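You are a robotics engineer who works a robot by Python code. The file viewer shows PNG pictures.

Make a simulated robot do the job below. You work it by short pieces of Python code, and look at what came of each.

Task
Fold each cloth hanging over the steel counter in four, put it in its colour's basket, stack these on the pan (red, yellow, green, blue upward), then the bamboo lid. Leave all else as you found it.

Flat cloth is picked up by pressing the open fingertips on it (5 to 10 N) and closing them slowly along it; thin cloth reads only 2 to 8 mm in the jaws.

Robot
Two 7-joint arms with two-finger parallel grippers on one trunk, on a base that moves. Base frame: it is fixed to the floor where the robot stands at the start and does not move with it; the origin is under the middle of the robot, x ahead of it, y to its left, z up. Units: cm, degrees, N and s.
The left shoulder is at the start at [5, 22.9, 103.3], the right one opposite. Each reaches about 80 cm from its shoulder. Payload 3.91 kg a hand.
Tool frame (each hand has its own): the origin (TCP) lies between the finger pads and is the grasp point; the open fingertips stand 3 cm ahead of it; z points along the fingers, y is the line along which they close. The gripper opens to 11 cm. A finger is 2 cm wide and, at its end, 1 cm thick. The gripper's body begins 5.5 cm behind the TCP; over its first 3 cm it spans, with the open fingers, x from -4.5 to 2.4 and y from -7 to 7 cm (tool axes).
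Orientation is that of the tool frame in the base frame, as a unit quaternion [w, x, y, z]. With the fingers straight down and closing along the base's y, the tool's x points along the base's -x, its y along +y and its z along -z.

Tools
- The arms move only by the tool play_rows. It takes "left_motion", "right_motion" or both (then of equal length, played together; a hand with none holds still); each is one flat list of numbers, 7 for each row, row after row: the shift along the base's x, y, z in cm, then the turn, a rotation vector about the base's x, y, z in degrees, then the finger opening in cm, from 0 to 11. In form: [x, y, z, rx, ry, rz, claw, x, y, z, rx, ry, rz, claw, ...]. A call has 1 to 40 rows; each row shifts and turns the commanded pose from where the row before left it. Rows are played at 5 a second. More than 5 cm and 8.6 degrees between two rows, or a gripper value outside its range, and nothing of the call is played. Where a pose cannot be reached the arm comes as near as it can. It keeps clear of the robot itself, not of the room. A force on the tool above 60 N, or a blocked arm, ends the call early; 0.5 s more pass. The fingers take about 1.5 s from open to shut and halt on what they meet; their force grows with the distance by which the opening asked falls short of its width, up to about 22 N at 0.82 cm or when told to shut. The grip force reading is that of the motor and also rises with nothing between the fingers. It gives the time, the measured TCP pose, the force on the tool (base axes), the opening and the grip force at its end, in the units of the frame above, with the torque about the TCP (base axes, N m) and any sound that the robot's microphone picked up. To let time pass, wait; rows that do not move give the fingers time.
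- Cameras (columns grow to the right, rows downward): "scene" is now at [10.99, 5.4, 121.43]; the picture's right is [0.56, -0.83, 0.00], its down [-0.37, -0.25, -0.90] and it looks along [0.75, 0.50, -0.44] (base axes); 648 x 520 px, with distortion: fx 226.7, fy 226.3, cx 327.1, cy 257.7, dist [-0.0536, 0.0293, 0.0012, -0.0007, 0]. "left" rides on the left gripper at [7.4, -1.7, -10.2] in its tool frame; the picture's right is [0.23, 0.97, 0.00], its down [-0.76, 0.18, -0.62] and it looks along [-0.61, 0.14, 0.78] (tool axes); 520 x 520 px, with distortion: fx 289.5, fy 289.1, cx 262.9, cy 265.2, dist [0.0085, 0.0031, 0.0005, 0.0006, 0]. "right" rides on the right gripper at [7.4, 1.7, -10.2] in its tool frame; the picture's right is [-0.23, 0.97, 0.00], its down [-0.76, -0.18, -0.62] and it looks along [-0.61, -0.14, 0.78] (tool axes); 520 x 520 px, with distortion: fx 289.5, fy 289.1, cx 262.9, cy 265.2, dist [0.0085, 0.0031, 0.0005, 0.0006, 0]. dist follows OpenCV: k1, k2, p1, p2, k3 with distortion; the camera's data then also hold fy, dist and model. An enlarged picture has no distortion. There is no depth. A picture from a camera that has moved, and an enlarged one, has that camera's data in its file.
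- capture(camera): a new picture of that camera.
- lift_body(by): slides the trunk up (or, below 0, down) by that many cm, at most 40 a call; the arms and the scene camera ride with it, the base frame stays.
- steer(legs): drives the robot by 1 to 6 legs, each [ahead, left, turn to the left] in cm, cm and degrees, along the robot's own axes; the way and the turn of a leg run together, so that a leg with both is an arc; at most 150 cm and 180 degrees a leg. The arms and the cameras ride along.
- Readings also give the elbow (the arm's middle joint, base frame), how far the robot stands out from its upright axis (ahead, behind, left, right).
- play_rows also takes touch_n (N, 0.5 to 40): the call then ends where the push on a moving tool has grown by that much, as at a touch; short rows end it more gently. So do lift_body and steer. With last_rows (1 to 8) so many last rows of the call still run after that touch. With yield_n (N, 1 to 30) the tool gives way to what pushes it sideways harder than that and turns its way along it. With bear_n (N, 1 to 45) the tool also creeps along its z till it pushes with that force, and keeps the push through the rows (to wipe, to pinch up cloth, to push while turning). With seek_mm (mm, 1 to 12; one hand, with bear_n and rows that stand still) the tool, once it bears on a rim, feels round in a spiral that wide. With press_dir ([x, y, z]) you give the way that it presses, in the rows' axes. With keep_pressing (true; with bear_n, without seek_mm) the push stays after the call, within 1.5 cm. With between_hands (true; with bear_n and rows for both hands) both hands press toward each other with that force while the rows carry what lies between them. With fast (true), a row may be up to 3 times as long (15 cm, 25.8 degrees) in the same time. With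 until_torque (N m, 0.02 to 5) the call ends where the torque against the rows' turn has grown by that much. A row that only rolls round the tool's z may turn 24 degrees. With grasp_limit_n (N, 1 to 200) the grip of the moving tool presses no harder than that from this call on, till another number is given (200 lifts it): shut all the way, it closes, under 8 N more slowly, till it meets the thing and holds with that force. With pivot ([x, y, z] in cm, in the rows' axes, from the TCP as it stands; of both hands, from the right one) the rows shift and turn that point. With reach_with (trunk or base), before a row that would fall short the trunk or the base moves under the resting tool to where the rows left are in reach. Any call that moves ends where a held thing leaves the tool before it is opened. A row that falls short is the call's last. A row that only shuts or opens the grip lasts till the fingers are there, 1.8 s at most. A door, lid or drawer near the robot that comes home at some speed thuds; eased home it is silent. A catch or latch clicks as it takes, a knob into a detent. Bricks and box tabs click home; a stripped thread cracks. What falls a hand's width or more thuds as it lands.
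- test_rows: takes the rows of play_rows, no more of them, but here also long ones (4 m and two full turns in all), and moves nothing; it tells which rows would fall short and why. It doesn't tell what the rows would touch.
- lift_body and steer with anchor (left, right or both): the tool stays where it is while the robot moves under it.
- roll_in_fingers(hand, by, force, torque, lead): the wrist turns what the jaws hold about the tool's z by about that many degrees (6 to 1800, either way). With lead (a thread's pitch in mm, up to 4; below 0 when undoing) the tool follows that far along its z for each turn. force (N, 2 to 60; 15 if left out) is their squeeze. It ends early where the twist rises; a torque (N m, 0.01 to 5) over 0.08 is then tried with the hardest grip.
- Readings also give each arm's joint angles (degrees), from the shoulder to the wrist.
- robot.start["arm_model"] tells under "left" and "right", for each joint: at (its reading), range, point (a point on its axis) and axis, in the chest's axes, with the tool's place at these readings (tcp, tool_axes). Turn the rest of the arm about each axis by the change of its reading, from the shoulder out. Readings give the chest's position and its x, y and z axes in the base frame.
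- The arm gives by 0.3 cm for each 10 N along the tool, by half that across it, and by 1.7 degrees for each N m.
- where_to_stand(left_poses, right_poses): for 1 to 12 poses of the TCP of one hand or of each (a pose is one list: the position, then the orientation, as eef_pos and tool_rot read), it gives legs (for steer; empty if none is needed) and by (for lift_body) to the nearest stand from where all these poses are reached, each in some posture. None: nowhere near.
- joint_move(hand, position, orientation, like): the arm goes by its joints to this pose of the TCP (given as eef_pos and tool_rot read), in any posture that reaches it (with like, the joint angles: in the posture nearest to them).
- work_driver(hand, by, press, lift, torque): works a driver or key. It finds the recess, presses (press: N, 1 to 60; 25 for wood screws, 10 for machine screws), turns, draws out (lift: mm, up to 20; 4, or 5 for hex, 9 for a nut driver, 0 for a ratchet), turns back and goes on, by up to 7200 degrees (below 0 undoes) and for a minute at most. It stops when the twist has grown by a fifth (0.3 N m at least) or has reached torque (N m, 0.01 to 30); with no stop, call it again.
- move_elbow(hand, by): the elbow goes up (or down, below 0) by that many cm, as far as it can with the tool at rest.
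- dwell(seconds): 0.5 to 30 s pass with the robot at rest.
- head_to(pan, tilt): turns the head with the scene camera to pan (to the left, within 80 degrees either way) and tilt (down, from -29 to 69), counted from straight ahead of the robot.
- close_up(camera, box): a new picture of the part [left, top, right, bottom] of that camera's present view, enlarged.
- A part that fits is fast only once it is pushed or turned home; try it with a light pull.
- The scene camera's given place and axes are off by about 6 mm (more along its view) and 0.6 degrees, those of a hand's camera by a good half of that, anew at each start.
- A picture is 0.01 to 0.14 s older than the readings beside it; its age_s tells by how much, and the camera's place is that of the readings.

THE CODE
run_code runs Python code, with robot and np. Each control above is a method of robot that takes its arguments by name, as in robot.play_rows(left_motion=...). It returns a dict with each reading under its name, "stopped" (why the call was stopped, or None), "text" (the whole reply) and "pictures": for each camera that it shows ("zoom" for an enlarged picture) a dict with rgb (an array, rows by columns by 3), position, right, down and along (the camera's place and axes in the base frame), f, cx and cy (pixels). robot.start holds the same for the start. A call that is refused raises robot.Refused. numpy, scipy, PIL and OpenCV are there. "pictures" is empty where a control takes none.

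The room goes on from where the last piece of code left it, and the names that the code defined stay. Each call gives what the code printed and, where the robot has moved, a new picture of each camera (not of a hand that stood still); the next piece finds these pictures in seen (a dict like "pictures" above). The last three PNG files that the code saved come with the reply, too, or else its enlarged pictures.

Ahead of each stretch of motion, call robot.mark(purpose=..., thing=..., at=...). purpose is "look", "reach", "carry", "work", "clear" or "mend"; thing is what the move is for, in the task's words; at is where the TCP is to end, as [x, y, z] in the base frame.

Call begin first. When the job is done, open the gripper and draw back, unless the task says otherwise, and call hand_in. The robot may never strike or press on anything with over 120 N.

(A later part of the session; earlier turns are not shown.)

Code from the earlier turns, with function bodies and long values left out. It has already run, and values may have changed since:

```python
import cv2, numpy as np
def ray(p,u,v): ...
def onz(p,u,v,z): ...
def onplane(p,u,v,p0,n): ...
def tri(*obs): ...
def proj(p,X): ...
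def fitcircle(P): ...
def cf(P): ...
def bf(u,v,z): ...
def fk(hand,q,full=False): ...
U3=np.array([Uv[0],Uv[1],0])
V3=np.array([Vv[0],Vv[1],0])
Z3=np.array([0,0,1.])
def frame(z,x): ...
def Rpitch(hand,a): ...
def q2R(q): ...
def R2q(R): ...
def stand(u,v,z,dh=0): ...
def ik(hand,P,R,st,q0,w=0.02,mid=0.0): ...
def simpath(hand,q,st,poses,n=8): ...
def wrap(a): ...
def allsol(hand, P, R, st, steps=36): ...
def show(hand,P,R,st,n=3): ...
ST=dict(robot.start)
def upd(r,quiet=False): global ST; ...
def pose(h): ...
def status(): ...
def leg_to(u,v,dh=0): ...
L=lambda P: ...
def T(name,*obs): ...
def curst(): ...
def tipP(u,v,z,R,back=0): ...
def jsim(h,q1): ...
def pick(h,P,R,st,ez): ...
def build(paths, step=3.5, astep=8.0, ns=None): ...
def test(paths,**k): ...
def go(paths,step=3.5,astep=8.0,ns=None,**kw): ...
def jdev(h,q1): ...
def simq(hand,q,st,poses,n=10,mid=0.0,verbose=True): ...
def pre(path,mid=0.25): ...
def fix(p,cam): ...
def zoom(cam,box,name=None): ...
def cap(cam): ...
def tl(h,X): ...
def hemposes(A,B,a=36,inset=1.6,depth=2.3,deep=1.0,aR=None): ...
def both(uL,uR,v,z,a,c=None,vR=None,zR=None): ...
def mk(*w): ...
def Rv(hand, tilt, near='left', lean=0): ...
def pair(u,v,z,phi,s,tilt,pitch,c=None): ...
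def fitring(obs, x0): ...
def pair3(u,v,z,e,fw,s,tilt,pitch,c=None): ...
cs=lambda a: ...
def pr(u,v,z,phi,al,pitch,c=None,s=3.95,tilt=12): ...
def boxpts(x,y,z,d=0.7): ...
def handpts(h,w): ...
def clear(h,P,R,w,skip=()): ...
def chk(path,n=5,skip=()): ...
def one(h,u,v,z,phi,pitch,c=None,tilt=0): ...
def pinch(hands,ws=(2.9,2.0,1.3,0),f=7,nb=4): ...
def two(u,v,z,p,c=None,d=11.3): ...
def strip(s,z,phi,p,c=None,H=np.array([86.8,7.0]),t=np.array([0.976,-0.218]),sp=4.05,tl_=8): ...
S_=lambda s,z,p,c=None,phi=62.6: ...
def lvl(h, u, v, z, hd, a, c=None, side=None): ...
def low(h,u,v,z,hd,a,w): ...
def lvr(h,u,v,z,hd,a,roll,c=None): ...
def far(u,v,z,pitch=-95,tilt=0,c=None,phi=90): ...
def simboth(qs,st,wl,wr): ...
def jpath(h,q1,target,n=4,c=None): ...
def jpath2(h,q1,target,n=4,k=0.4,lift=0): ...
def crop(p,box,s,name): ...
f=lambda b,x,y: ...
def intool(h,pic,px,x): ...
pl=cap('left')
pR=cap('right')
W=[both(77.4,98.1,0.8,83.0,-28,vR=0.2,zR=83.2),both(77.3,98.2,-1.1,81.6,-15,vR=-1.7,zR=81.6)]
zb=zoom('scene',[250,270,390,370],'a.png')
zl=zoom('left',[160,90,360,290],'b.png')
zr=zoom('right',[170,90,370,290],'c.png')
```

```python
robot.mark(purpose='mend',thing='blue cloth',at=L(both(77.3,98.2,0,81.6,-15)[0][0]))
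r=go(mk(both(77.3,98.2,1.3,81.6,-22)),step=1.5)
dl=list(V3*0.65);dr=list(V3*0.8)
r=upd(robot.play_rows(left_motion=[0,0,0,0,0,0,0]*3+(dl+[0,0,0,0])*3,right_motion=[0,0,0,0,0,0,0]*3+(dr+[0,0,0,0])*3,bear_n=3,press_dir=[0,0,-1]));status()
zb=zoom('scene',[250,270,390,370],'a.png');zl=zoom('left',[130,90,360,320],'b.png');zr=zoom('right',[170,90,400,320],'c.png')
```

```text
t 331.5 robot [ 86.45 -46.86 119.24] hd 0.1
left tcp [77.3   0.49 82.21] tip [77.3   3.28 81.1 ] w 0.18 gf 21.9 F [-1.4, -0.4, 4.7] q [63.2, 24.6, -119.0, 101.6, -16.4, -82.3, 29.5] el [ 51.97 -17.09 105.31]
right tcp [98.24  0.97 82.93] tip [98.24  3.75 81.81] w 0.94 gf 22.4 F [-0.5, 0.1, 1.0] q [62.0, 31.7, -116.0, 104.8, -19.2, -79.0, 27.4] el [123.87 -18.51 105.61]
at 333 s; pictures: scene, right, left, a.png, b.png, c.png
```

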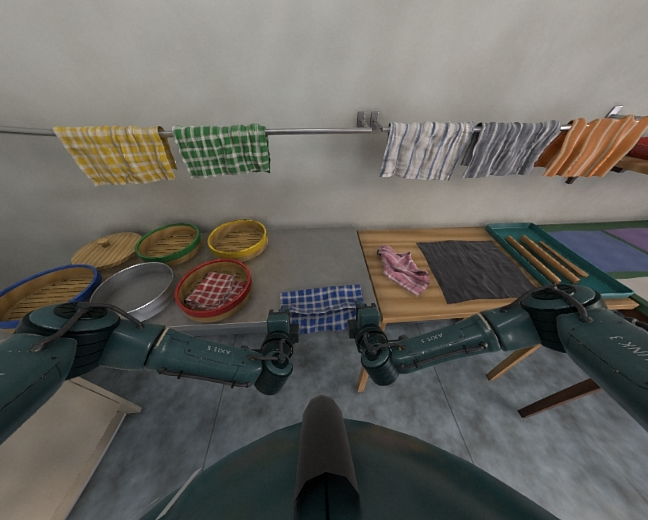

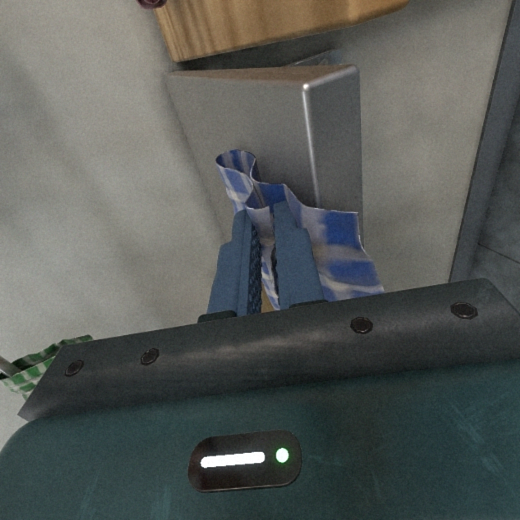

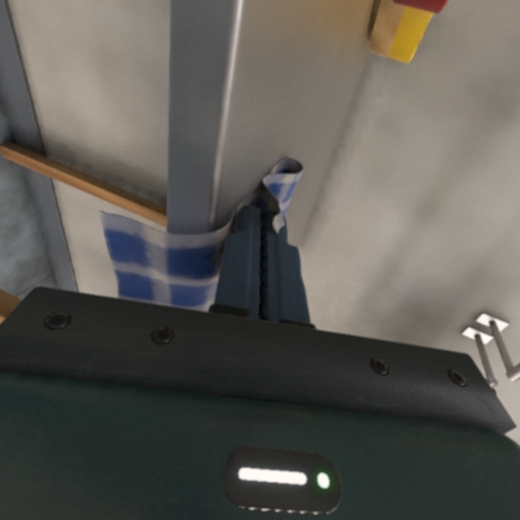

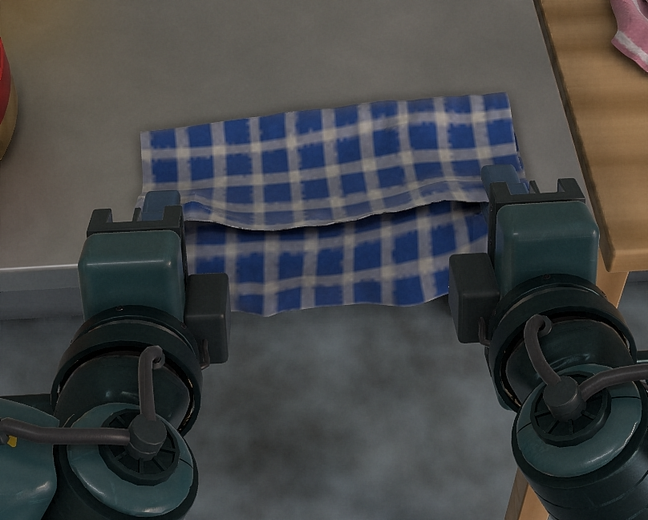

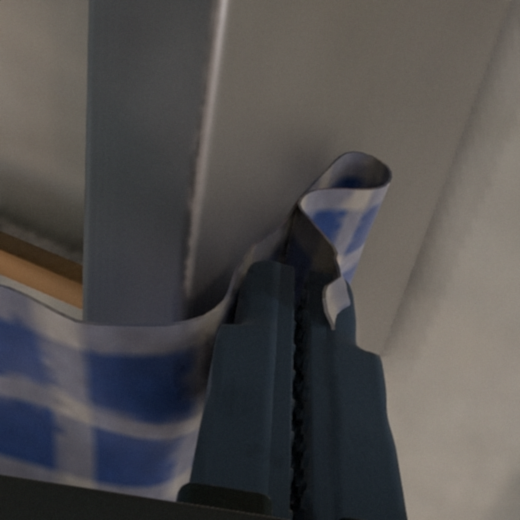

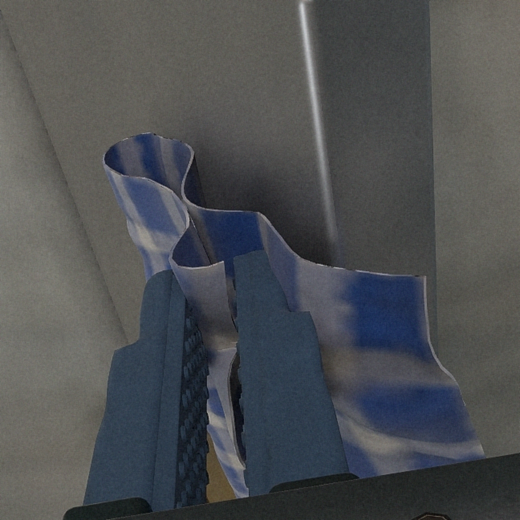

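```python
print([cf(onz(zb,*p,81.5)).round(1).tolist() for p in((142,132),(330,108),(508,93))])
print([cf(onz(zb,*p,78.5)).round(1).tolist() for p in((235,312),(330,307),(420,304))])
pl=cap('left')
for u in(75.0,75.4,75.8): print('L',u,[cf(onplane(pl,*p,bf(u,0,0),U3)).round(1).tolist() for p in((101,211),(168,233),(215,231),(240,207),(285,157))])
for u in(99.2,99.7,100.2): print('R',u,[cf(onplane(zr,*p,bf(u,0,0),U3)).round(1).tolist() for p in((425,276),(335,267),(260,211),(130,138))])
zc=zoom('scene',[272,280,332,340],'a.png');zd=zoom('scene',[315,280,375,340],'b.png')
```

```text
[[75.6, 8.9, 81.5], [88.0, 10.1, 81.5], [100.2, 10.7, 81.5]]
[[81.7, -2.8, 78.5], [87.4, -2.9, 78.5], [92.8, -3.0, 78.5]]
L 75.0 [[75.0, -3.5, 77.9], [75.0, -3.1, 80.0], [75.0, -2.1, 81.1], [75.0, 0.1, 81.0], [75.0, 8.0, 80.3]]
L 75.4 [[75.4, -3.0, 77.4], [75.4, -2.6, 79.7], [75.4, -1.5, 80.8], [75.4, 0.8, 80.7], [75.4, 9.4, 80.0]]
L 75.8 [[75.8, -2.5, 76.9], [75.8, -2.2, 79.4], [75.8, -0.9, 80.6], [75.8, 1.6, 80.5], [75.8, 10.8, 79.7]]
R 99.2 [[99.2, 0.1, 78.9], [99.2, 1.6, 79.9], [99.2, 5.4, 79.8], [99.2, 15.2, 80.5]]
R 99.7 [[99.7, -0.6, 79.3], [99.7, 0.8, 80.3], [99.7, 4.3, 80.2], [99.7, 13.3, 80.9]]
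R 100.2 [[100.2, -1.3, 79.8], [100.2, -0.0, 80.7], [100.2, 3.2, 80.6], [100.2, 11.5, 81.2]]
at 333 s; pictures: a.png, b.png
```

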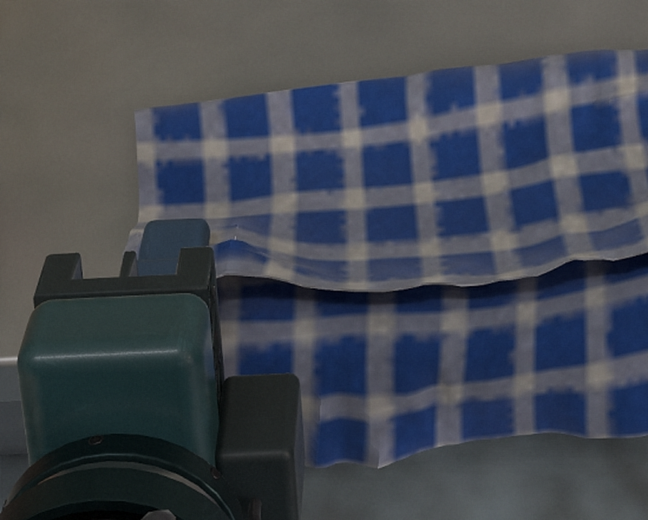

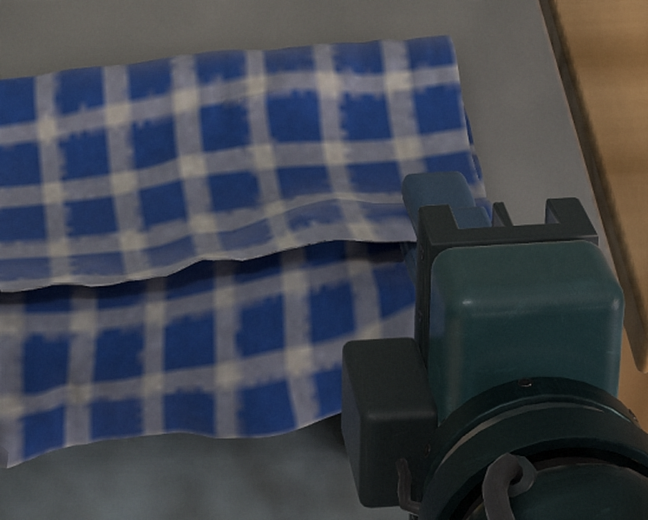

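```python
dl=list(V3*0.6)
r=upd(robot.play_rows(left_motion=(dl+[0,0,0,0])*3,bear_n=3,press_dir=[0,0,-1]))
pl0=cap('left')
r=go(mk(both(77.3,98.2,4.3,83.6,-22,vR=3.2,zR=83.8),both(77.3,98.2,1.2,83.4,-20,vR=0.8,zR=83.4)),step=1.5);status()
zb=zoom('scene',[250,270,390,370],'a.png');zl=zoom('left',[100,90,360,350],'b.png');zr=zoom('right',[170,90,430,350],'c.png')
```

```text
t 335.0 robot [ 86.46 -46.88 119.35] hd 0.1
left tcp [77.29 -1.64 84.31] tip [77.3   1.17 83.26] w 0.18 gf 22.3 F [-1.2, -0.6, 0.1] q [63.4, 26.2, -119.0, 108.0, -18.1, -87.5, 28.0] el [ 51.15 -17.36 105.69]
right tcp [98.19 -2.07 84.35] tip [98.19  0.75 83.32] w 0.94 gf 21.7 F [-0.4, 0.0, 0.0] q [60.6, 33.1, -116.6, 111.1, -22.7, -85.3, 25.9] el [124.47 -19.21 105.29]
at 335 s; pictures: scene, right, left, a.png, b.png, c.png
```

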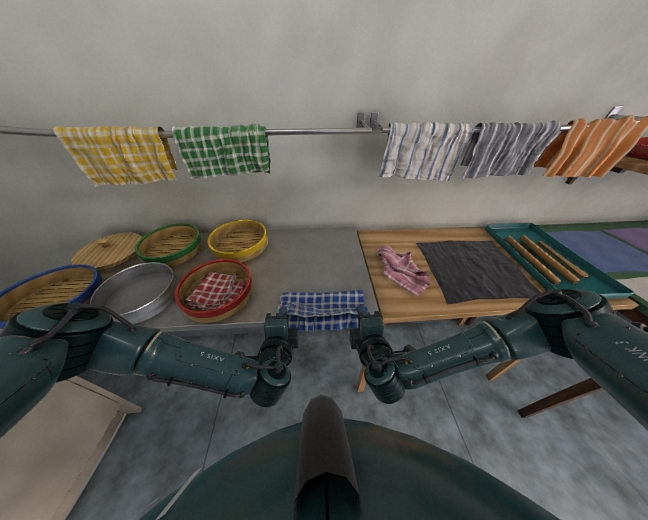

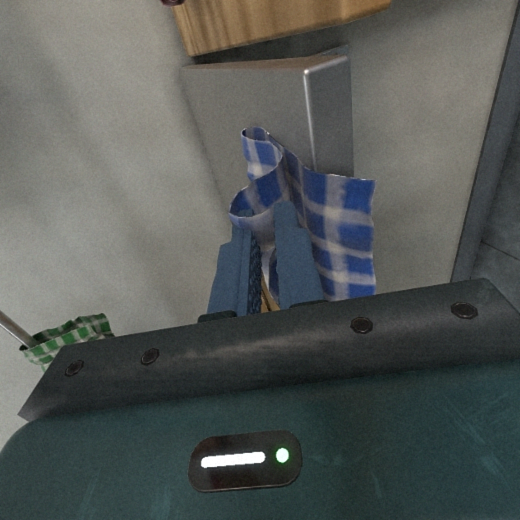

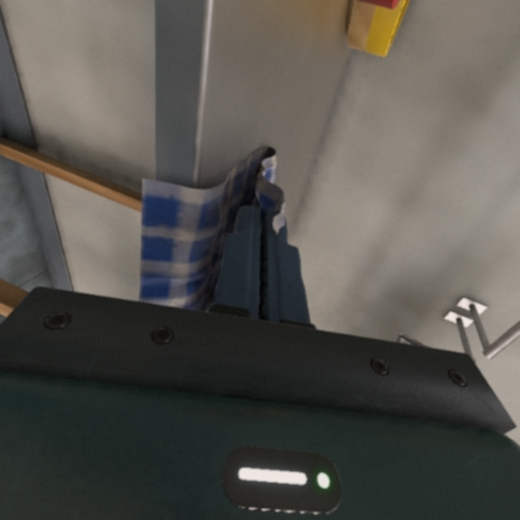

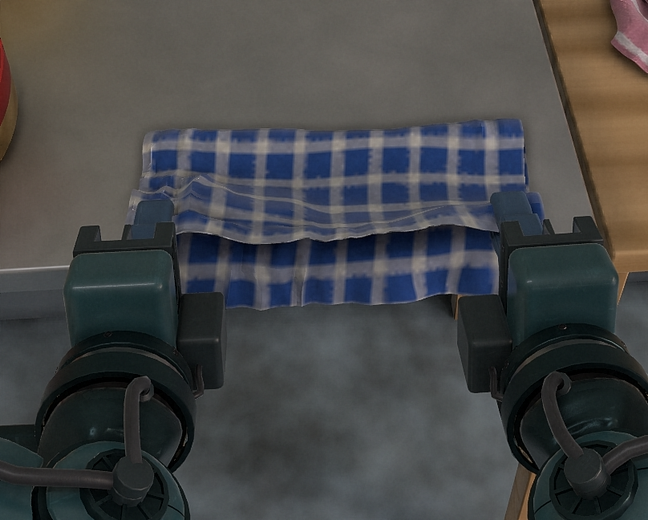

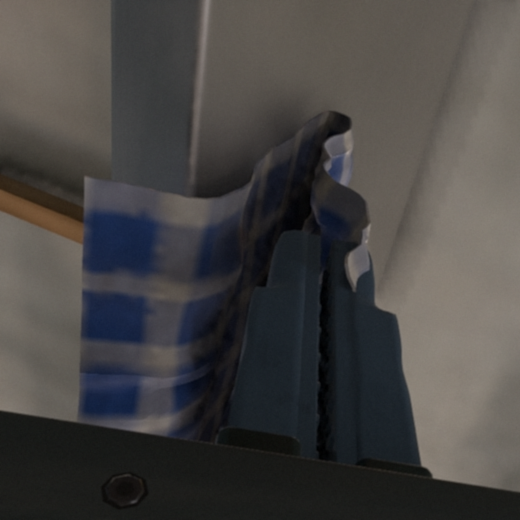

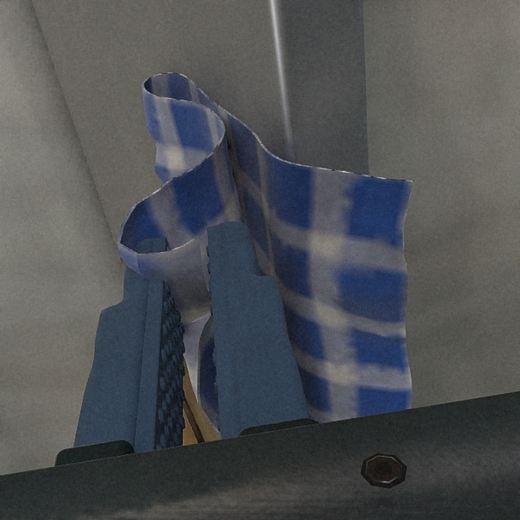

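```python
robot.mark(purpose='work',thing='blue cloth',at=L(both(77.3,98.2,0.2,82.4,-15)[0][0]))
r=go(mk(both(77.3,98.2,0.2,82.4,-15,vR=-0.5,zR=82.3)),step=1.2)
robot.mark(purpose='reach',thing='blue cloth',at=L(lvl('left',76.8,-0.6,80,0,4)[0]))
path={'left':[lvl('left',77.3,0.0,82.4,0,-15,1.6),lvl('left',77.2,-2.2,82.2,0,-11,2.0),lvl('left',77.0,-4.6,81.8,0,-6,3.2),low('left',76.8,-4.6,76.2,0,2,7.5)]}
pre(path)
r=go(path,step=[1,1.5,1.8,2],ns=[3,0,0,4]);status()
zb=zoom('scene',[250,270,390,370],'a.png');zl=zoom('left',[130,60,390,320],'b.png')
```

```text
left [  56.   27. -116.  105.  -29.  -90.   27.] 0.0 elbow [ 50.94 -19.47 102.43] min z 102.4
  left [  49.   28. -113.  105.  -39.  -92.   25.] 0.0 elbow [ 50.44 -21.81  99.95] min z 100.0
  left [  41.   29. -110.  103.  -50.  -93.   24.] 0.0 elbow [ 50.16 -24.63  97.5 ] min z 97.5
  left [  34.   26. -107.   92.  -62.  -92.   29.] 0.0 elbow [ 51.29 -27.11  95.08] min z 95.1
t 338.5 robot [ 86.46 -46.88 119.22] hd 0.1
left tcp [76.83 -7.74 79.86] tip [76.82 -4.74 79.96] w 7.49 gf 0.1 F [-0.9, -0.5, 0.2] q [40.7, 23.6, -116.4, 92.4, -55.1, -98.4, 32.1] el [ 52.52 -24.12  96.59]
right tcp [98.18 -3.4  83.08] tip [98.18 -0.51 82.29] w 0.94 gf 22.0 F [-0.5, -0.2, -0.3] q [57.8, 31.4, -119.7, 108.5, -29.9, -89.3, 29.6] el [123.74 -19.62 103.8 ]
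at 338 s; pictures: scene, right, left, a.png, b.png
```

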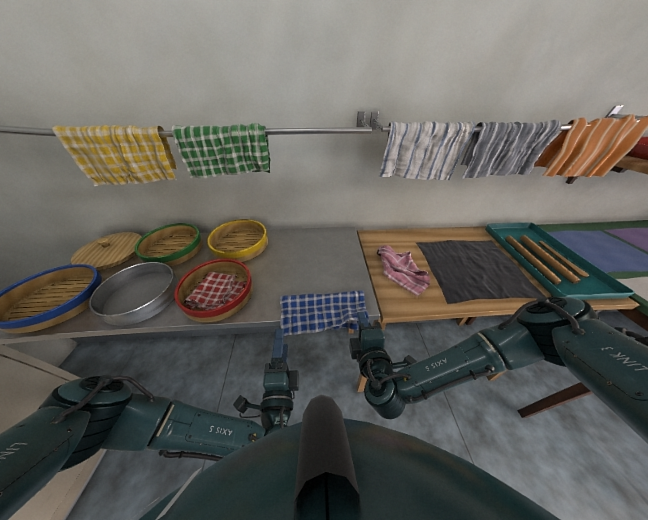

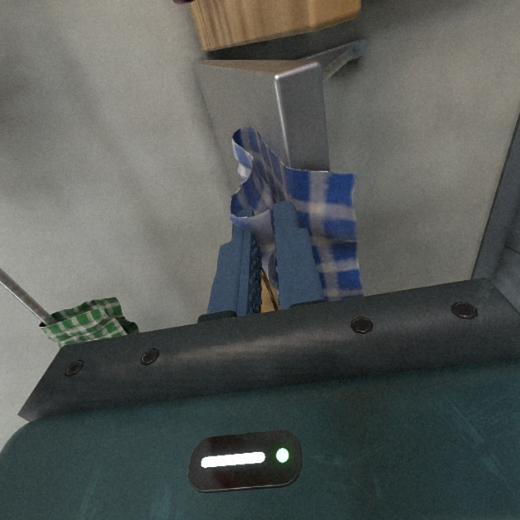

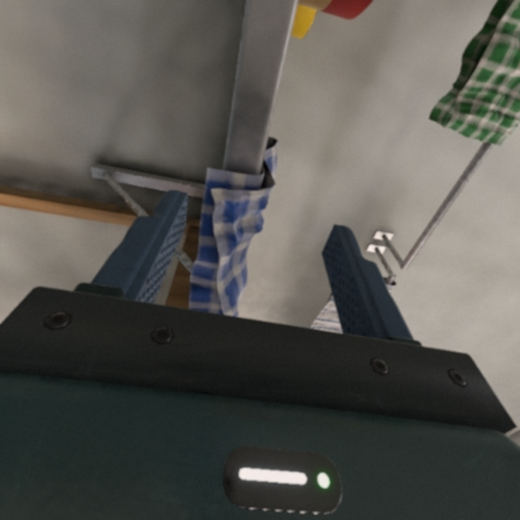

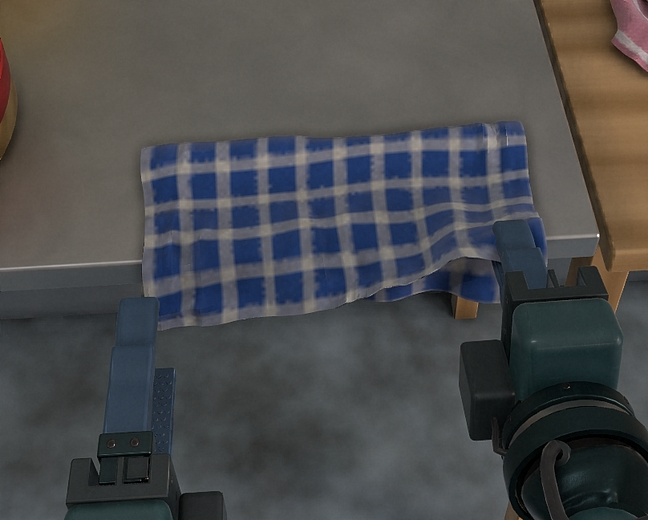

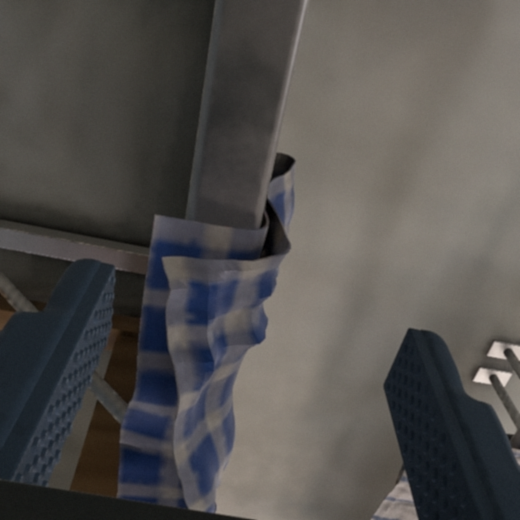

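```python
for u in(75.4,75.8,76.2): print('L',u,[cf(onplane(zl,*p,bf(u,0,0),U3)).round(1).tolist() for p in((155,215),(265,229),(162,257),(290,252),(285,154))])
print([cf(onz(zb,*p,81.2)).round(1).tolist() for p in((142,148),(330,138),(520,122))], cf(onplane(zb,143,275,bf(0,-1,0),V3)))
```

```text
L 75.4 [[75.4, -2.1, 76.8], [75.4, -1.4, 79.9], [75.4, -4.6, 77.3], [75.4, -2.7, 80.5], [75.4, 7.5, 81.1]]
L 75.8 [[75.8, -1.1, 76.8], [75.8, -0.3, 80.0], [75.8, -3.8, 77.2], [75.8, -1.7, 80.7], [75.8, 9.2, 81.4]]
L 76.2 [[76.2, -0.0, 76.7], [76.2, 0.8, 80.2], [76.2, -2.9, 77.2], [76.2, -0.7, 80.9], [76.2, 10.9, 81.6]]
[[75.6, 7.7, 81.2], [87.9, 7.8, 81.2], [100.6, 8.3, 81.2]] [76.31 -1.   80.11]
at 338 s; pictures: none, as the robot has not moved
```

```python
u=77.2
path={'left':[low('left',u,-3.5,75.5,0,6,7.8),low('left',u,1.0,75.6,0,12,7.8),low('left',u,0.7,76.9,0,12,7.0),low('left',u,-0.9,77.6,0,12,6.0),low('left',u,-0.9,79.0,0,7,3.8)]}
r=go(path,step=[2,2.3,1.3,0.9,1.0])
zl=zoom('left',[150,90,380,320],'b.png');status()
```

```text
t 340.2 robot [ 86.45 -46.88 119.27] hd 0.1
left tcp [77.15 -4.17 80.51] tip [77.16 -1.19 80.88] w 3.85 gf 0.0 F [-1.2, -0.6, -0.1] q [42.4, 21.5, -115.1, 85.6, -56.6, -96.1, 35.0] el [ 53.63 -23.21  96.9 ]
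right tcp [98.19 -3.39 83.08] tip [98.19 -0.5  82.29] w 0.94 gf 22.4 F [-0.6, 0.0, -0.2] q [57.8, 31.3, -119.7, 108.4, -29.9, -89.3, 29.7] el [123.74 -19.62 103.8 ]
at 340 s; pictures: scene, left, b.png
```

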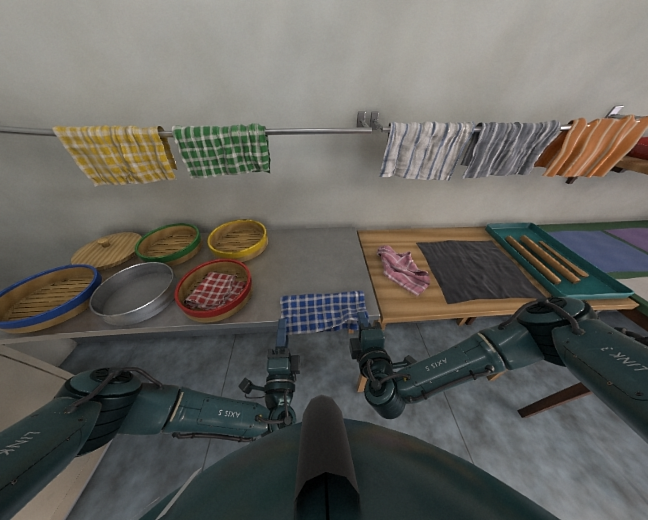

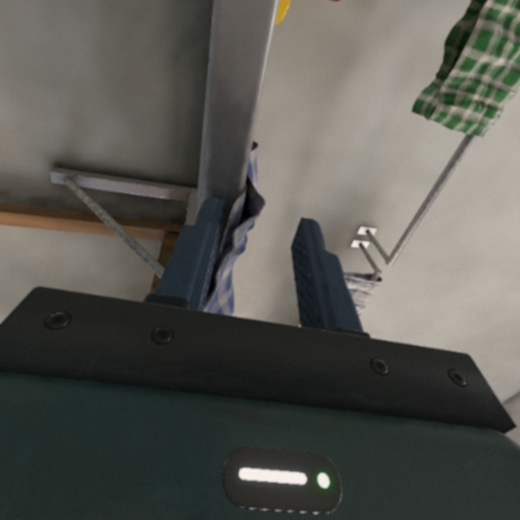

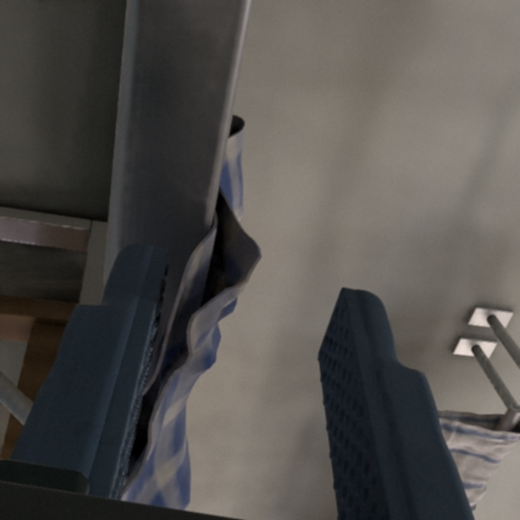

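```python
r=go({'left':[low('left',u,-0.75,79.8,0,5,1.4),low('left',u,-0.75,79.9,0,4,0.0)]},ns=[2,1]);status()
def dn(u,v,z,lu=0,lv=0,cam=-1,c=None,yaw=0):
    # fingers down, closing along u; lu: fingers point lu deg toward +u; lv: toward +v; cam=-1 camera on robot's side
    zz=-Z3+np.tan(np.radians(lu))*U3+np.tan(np.radians(lv))*V3;y=np.radians(yaw)
    R=frame(zz,cam*(np.cos(y)*V3-np.sin(y)*U3));return (bf(u,v,z)-3*R[:,2],R,c)
st=curst()
for cam in(-1,1):
    print('cam',cam)
    w=[lvl('right',98.2,-4.5,82,0,-10),dn(92,3,90,0,35,cam,yaw=cam*-45),dn(80,5.9,85,4,8,cam),dn(77.2,5.9,80,4,8,cam),dn(88,5.9,91,0,8,cam),dn(98.5,5.9,81,-8,8,cam)]
    simq('right',ST['right_joint angles'],st,[x[:2] for x in w],mid=0.25)
```

```text
t 341.1 robot [ 86.45 -46.88 119.27] hd 0.1
left tcp [77.19 -3.65 79.7 ] tip [77.2  -0.66 79.92] w 0.23 gf 22.2 F [-1.2, -0.3, 2.1] q [42.4, 21.6, -114.2, 85.4, -54.4, -93.7, 35.2] el [ 53.54 -23.17  96.9 ]
right tcp [98.18 -3.4  83.09] tip [98.18 -0.51 82.3 ] w 0.94 gf 22.4 F [-0.6, 0.0, -0.5] q [57.8, 31.3, -119.7, 108.4, -29.9, -89.3, 29.7] el [123.74 -19.62 103.8 ]
cam -1
  right [  48.   32. -117.  109.  -43.  -94.   27.] 0.0 elbow [124.24 -22.7  100.46] min z 100.5
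  right [ 56.  25. -74. 109.  28. -91.  23.] 0.0 elbow [120.6  -17.91 103.8 ] min z 100.8
  right [ 60. -10. -62.  55.  38. -95.  54.] 0.0 elbow [102.09 -15.69 104.88] min z 102.8
  right [ 60. -17. -67.  39.  39. -84.  52.] 0.0 elbow [ 98.21 -16.74 105.42] min z 104.9
  right [  63.    9.  -62.   77.   51. -100.   56.] 0.0 elbow [111.92 -14.2  106.31] min z 104.8
  right [ 52.  27. -61.  82.  56. -81.  46.] 0.0 elbow [121.71 -19.44 102.38] min z 102.4
cam 1
  right [  48.   32. -117.  109.  -43.  -94.   27.] 0.0 elbow [124.24 -22.7  100.46] min z 100.5
  right [  80.   26. -100.  109.   41.  -78.  -37.] 0.0 elbow [121.11 -14.09 114.1 ] min z 101.7
  right [  79.   -6.  -98.   55.   76.  -78. -116.] 0.0 elbow [103.63 -12.34 113.17] min z 113.2
  right [  72.  -16.  -99.   39.   73.  -74. -121.] 0.0 elbow [ 98.8  -14.49 110.07] min z 110.1
  right [  84.   13.  -93.   77.   77.  -81. -115.] 0.0 elbow [114.09 -11.83 115.74] min z 110.6
  right [  72.   31.  -94.   82.   75.  -64. -126.] 0.0 elbow [123.44 -16.07 110.71] min z 110.7
at 341 s; pictures: scene, left
```

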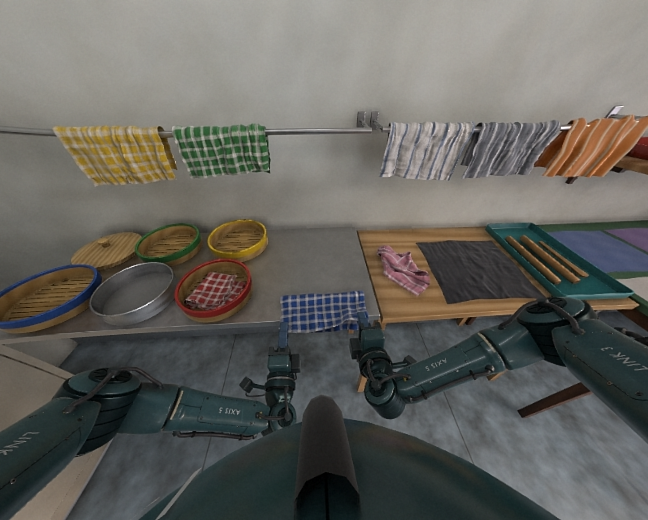

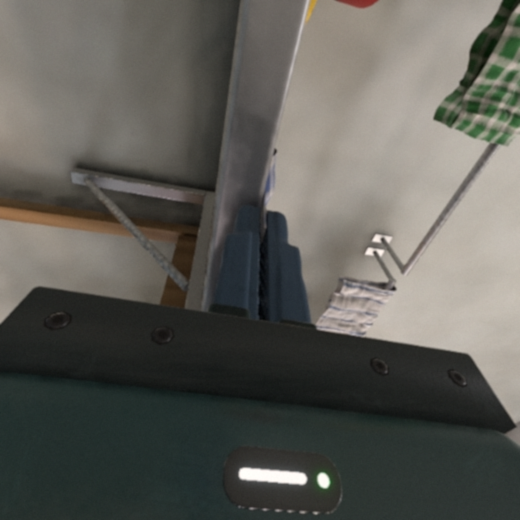

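```python
path={'right':[lvl('right',98.2,-0.8,82.3,0,-15,2.2),lvl('right',98.2,-4.4,82.3,0,-15,2.6),dn(92,1,89.5,0,38,-1,3.6,yaw=45),dn(78.3,5.9,85,4,8,-1,4.2)]}
chk(path);pre(path);r=test(path)
robot.mark(purpose='clear',thing='blue cloth',at=L(path['right'][1][0]))
r=go({'right':path['right'][:2]},step=[1,1.6],ns=[3,0])
zb=zoom('scene',[250,270,390,370],'a.png');zr=zoom('right',[170,90,430,350],'c.png')
```

```text
right [((2.8, 'top'), (31.0, 'red')), ((31.7, 'red'), (31.5, 'red')), ((7.4, 'top'), (19.1, 'top')), ((4.6, 'top'), (8.5, 'red'))]
  right [  53.   33. -114.  109.  -33.  -88.   26.] 0.0 elbow [124.57 -21.22 102.43] min z 102.4
  right [  46.   35. -111.  113.  -39.  -90.   22.] 0.0 elbow [125.5  -23.74 100.46] min z 100.5
  right [ 51.  26. -73. 114.  20. -93.  23.] 0.0 elbow [120.85 -19.41 101.82] min z 100.6
  right [ 59. -14. -58.  50.  33. -95.  52.] 0.0 elbow [ 99.83 -16.39 104.89] min z 101.0
18 rows: every row is in reach
at 343 s; pictures: scene, right, a.png, c.png
```

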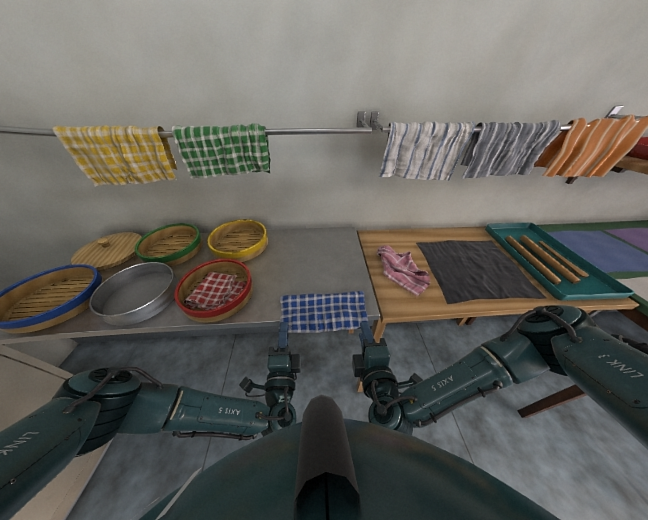

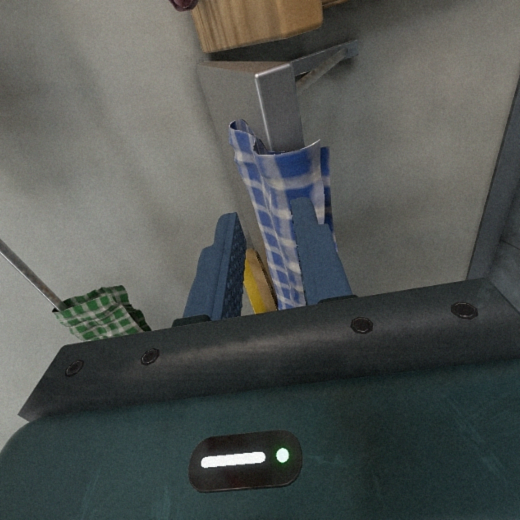

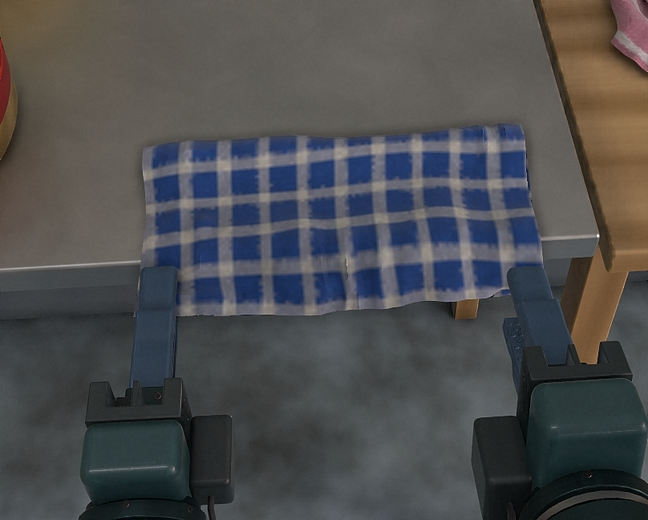

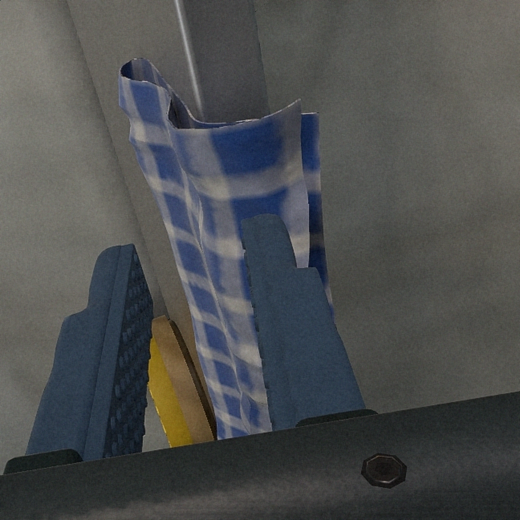

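```python
print([cf(onz(zb,*p,zz)).round(1).tolist() for p,zz in(((143,149),81.2),((145,200),80.5),((142,255),80.4),((523,125),81.2),((530,185),80.5),((541,235),80.4))])
robot.mark(purpose='reach',thing='blue cloth',at=L(dn(77.1,5.7,80.3,4,8)[0]))
r=go({'right':[path['right'][2],dn(77.6,5.7,84,4,8,-1,4.2)]},step=3.3);status()
zr=zoom('right',[130,90,390,350],'c.png')
```

```text
[[75.7, 7.7, 81.2], [76.0, 4.2, 80.5], [76.2, 0.2, 80.4], [100.8, 8.1, 81.2], [100.5, 3.7, 80.5], [100.5, 0.1, 80.4]]
t 346.8 robot [ 86.46 -46.88 119.32] hd 0.1
left tcp [77.2  -3.68 79.71] tip [77.2  -0.68 79.93] w 0.23 gf 22.1 F [-1.2, -0.3, 1.6] q [42.4, 21.6, -114.2, 85.4, -54.4, -93.6, 35.2] el [ 53.54 -23.19  97.01]
right tcp [77.43  5.3  86.98] tip [77.64  5.71 84.02] w 4.18 gf 0.1 F [-0.3, 0.2, -0.4] q [61.4, -14.2, -65.0, 47.5, 39.5, -90.9, 54.0] el [ 99.7  -15.86 105.91]
at 347 s; pictures: scene, right, c.png
```

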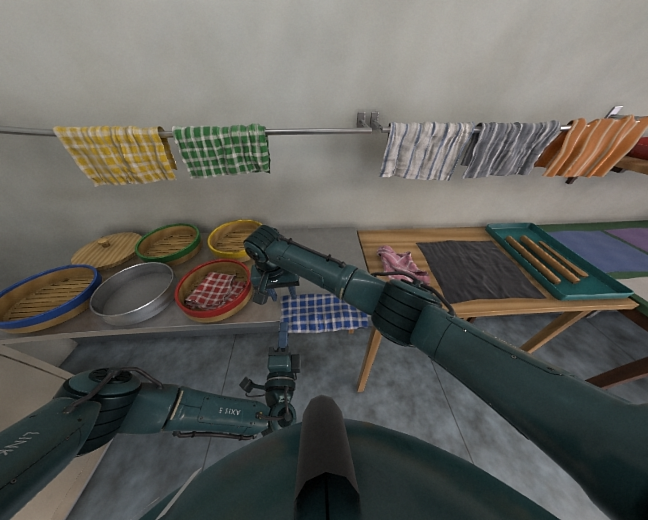

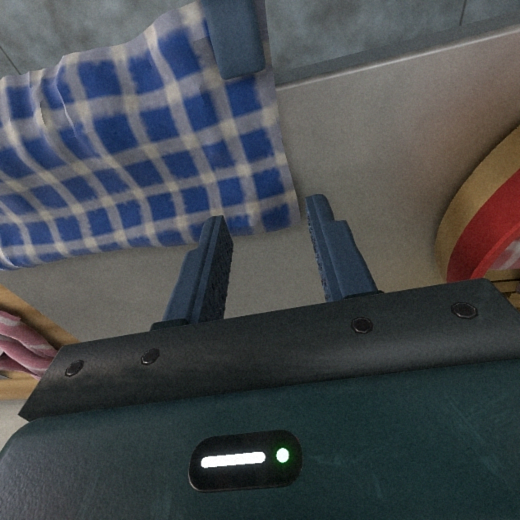

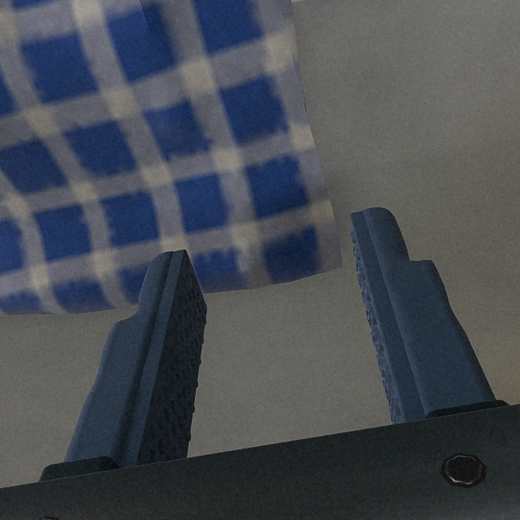

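```python
E=[cf(onz(zr,*p,zz)).round(2) for p,zz in(((341,266),81.0),((330,205),81.0),((315,145),80.6),((300,70),80.4),((220,291),81.0))];print(E)
ue=min(E[0][0],E[1][0],E[2][0]);vc=E[0][1];print(ue,vc)
```

```text
[array([76.23,  8.64, 81.  ]), array([76.24,  6.3 , 81.  ]), array([76.39,  4.56, 80.6 ]), array([76.44,  2.55, 80.4 ]), array([80.42,  8.93, 81.  ])]
76.23 8.64
at 347 s; pictures: none, as the robot has not moved
```

```python
r=go({'right':[dn(77.7,6.4,80.7,4,7,-1,4.2)]},step=1.7)
r=pinch(['right'],f=7,nb=3);status()
zr=zoom('right',[170,130,370,330],'c.png');zb=zoom('scene',[250,270,390,370],'a.png')
```

```text
t 354.9 robot [ 86.46 -46.88 119.32] hd 0.1
left tcp [77.19 -3.68 79.72] tip [77.19 -0.69 79.94] w 0.23 gf 22.2 F [-0.5, -0.7, 1.6] q [42.4, 21.6, -114.2, 85.4, -54.3, -93.5, 35.2] el [ 53.54 -23.19  97.01]
right tcp [77.42  6.11 83.32] tip [77.62  6.49 80.35] w 0.35 gf 4.4 F [-1.2, 1.0, 7.0] q [60.5, -17.7, -64.9, 36.4, 38.7, -83.9, 49.7] el [ 97.9  -16.64 105.8 ]
at 355 s; pictures: scene, right, c.png, a.png
```

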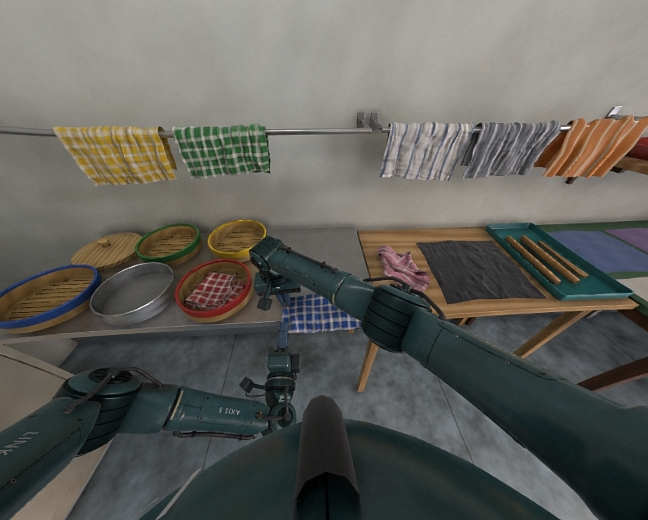

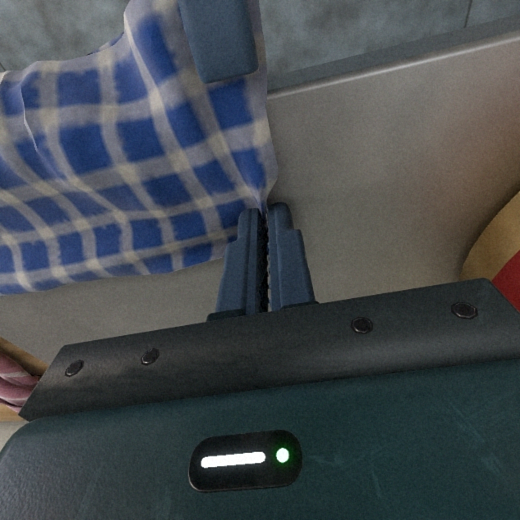

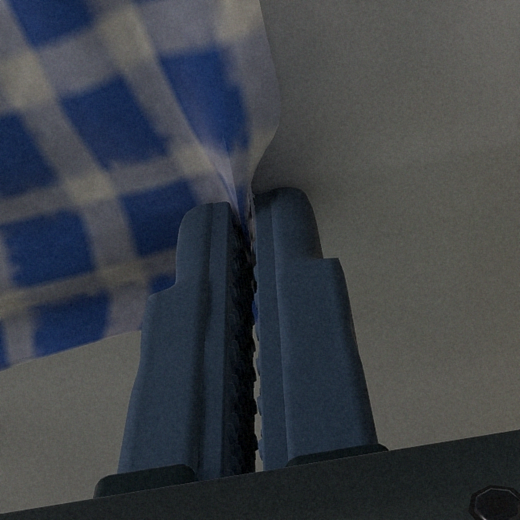

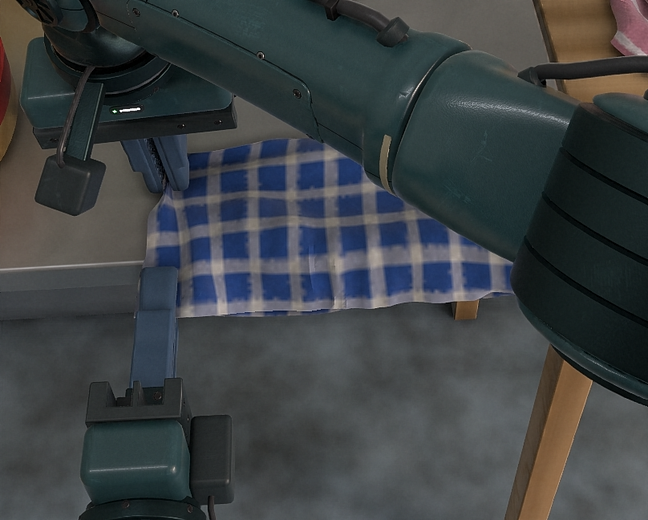

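```python
def flipw(thd,ucn=88.7,rn=10.9,ucf=88.9,rf=10.0,vn=-0.7,vf=6.4,k=1.0):
    t=np.radians(thd)
    return (lvr('left',ucn-rn*k*np.cos(t),vn,80.5+rn*k*np.sin(t),0,4*max(0,1-thd/60),thd),dn(ucf-rf*k*np.cos(t),vf,80.6+rf*k*np.sin(t),np.interp(thd,[0,90,180],[4,0,-25]),7))
W=[flipw(25,k=0.97),flipw(50,k=0.97),flipw(75),flipw(95)]
path=mk(*W);pre(path);r=test(mk(*(W+[flipw(120),flipw(145),flipw(174)])),astep=8.4)
robot.mark(purpose='work',thing='blue cloth',at=L(flipw(175)[0][0]))
r=go(path,astep=8.4);status()
zb=zoom('scene',[270,250,390,350],'a.png')
```

```text
left [  45.   24. -110.   97.  -52.  -94.   -0.] 0.0 elbow [ 52.57 -22.46  98.18] min z 97.1
  left [  46.   22. -106.  103.  -49.  -95.  -33.] 0.0 elbow [ 53.63 -21.59  98.51] min z 98.2
  left [  47.   16. -103.  103.  -46.  -97.  -64.] 0.0 elbow [ 56.76 -20.67  98.23] min z 98.2
  left [  45.    9. -101.   98.  -46.  -96.  -86.] 0.0 elbow [ 60.26 -20.73  97.38] min z 97.4
  right [ 62.  -9. -66.  52.  44. -92.  54.] 0.0 elbow [102.46 -15.09 105.99] min z 105.7
  right [ 65.  -2. -67.  62.  50. -95.  56.] 0.0 elbow [106.13 -13.98 107.01] min z 106.1
  right [ 67.   6. -68.  71.  56. -96.  57.] 0.0 elbow [110.43 -13.43 108.04] min z 107.1
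  right [ 68.  14. -69.  77.  60. -94.  57.] 0.0 elbow [114.5  -13.71 108.54] min z 108.1
22 rows: every row is in reach
t 357.8 robot [ 86.46 -46.88 119.31] hd 0.1
left tcp [89.6  -3.64 91.24] tip [89.6  -0.64 91.25] w 0.23 gf 21.8 F [0.7, 0.6, -1.0] q [57.0, 5.5, -113.6, 97.3, -33.6, -104.4, -76.4] el [ 62.16 -16.83 101.69]
right tcp [89.98  6.02 93.21] tip [89.92  6.35 90.23] w 0.18 gf 21.6 F [-1.8, -1.1, 0.4] q [58.8, 8.8, -54.5, 76.5, 46.7, -102.6, 50.9] el [112.22 -15.22 104.32]
at 358 s; pictures: scene, right, left, a.png
```

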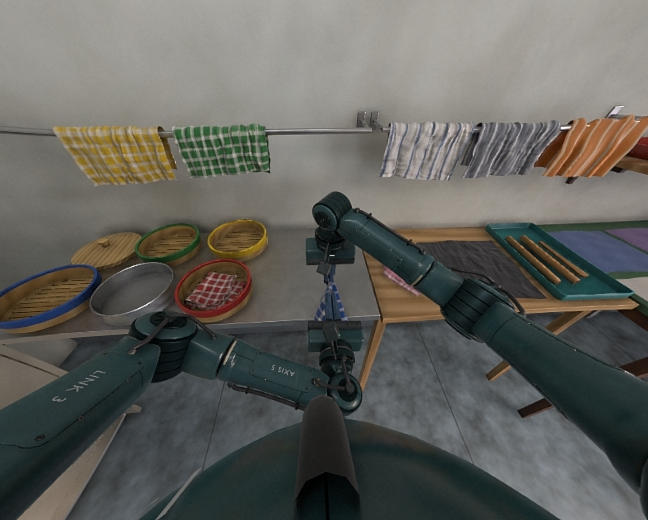

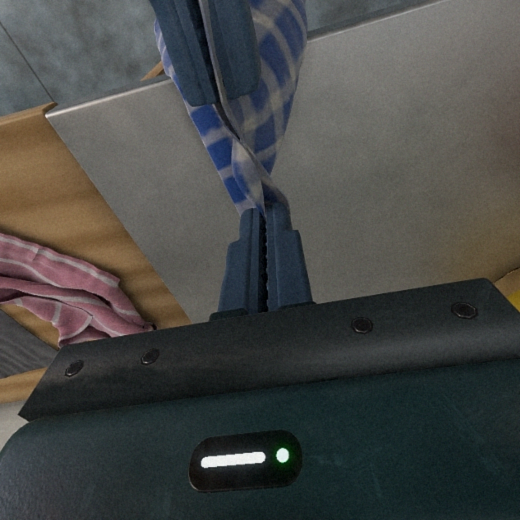

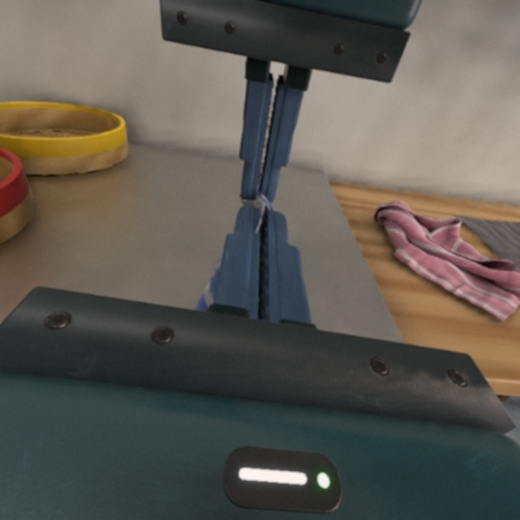

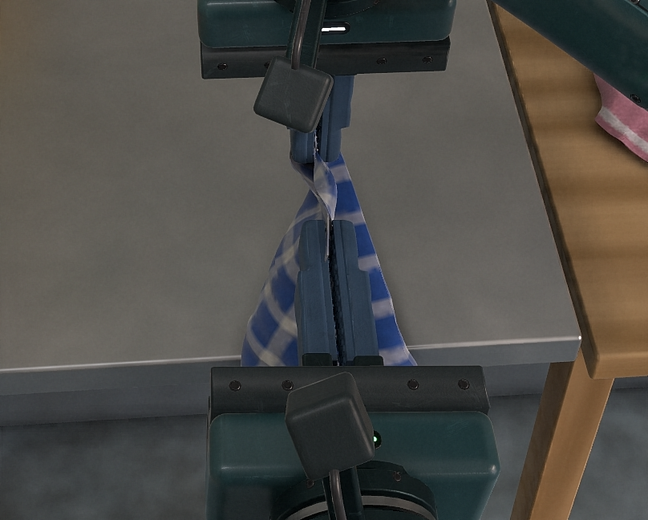

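```python
def hang(u,z,roll=90,lu=0,vn=1.5,dz=-1.0,du=0.3,dv=7.0):
    return (lvr('left',u,vn,z,0,0,roll),dn(u+du,vn+dv,z+dz,lu,7))
W=[hang(92,99,vn=0.5),hang(97,106,vn=1.5)]
path=mk(*W);pre(path);r=test(mk(*(W+[hang(99,104),hang(93,97),hang(86,91),hang(93,86,140),hang(99,81.7,175,-25,dz=-0.4,du=-0.7)])))
robot.mark(purpose='mend',thing='blue cloth',at=L(hang(99,81.7,175)[0][0]))
r=go(path,step=2.6);status()
zb=zoom('scene',[280,220,420,350],'a.png')
```

```text
left [  57.    5. -101.  104.  -34. -103.  -86.] 0.0 elbow [ 62.53 -16.49 102.24] min z 101.8
  left [  59.   -4.  -90.  100.  -32. -102.  -97.] 0.0 elbow [ 67.37 -16.09 103.35] min z 102.3
  right [  69.   12.  -56.   78.   56. -108.   52.] 0.0 elbow [114.05 -13.21 109.53] min z 104.8
  right [  80.   20.  -59.   77.   67. -110.   50.] 0.0 elbow [117.77 -12.76 115.  ] min z 110.0
25 rows: every row is in reach
t 360.3 robot [ 86.46 -46.88 119.14] hd 0.1
left tcp [ 97.09  -1.48 105.99] tip [ 97.08   1.52 105.97] w 0.23 gf 21.5 F [0.8, 0.8, -1.7] q [67.8, -4.7, -96.8, 99.9, -22.1, -105.9, -88.9] el [ 67.8  -14.06 107.29]
right tcp [ 97.25   8.1  108.  ] tip [ 97.24   8.48 105.02] w 0.18 gf 21.8 F [-2.2, -0.8, 0.5] q [85.5, 22.2, -68.2, 77.8, 75.3, -104.0, 51.7] el [119.11 -12.85 117.6 ]
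at 361 s; pictures: scene, right, left, a.png
```

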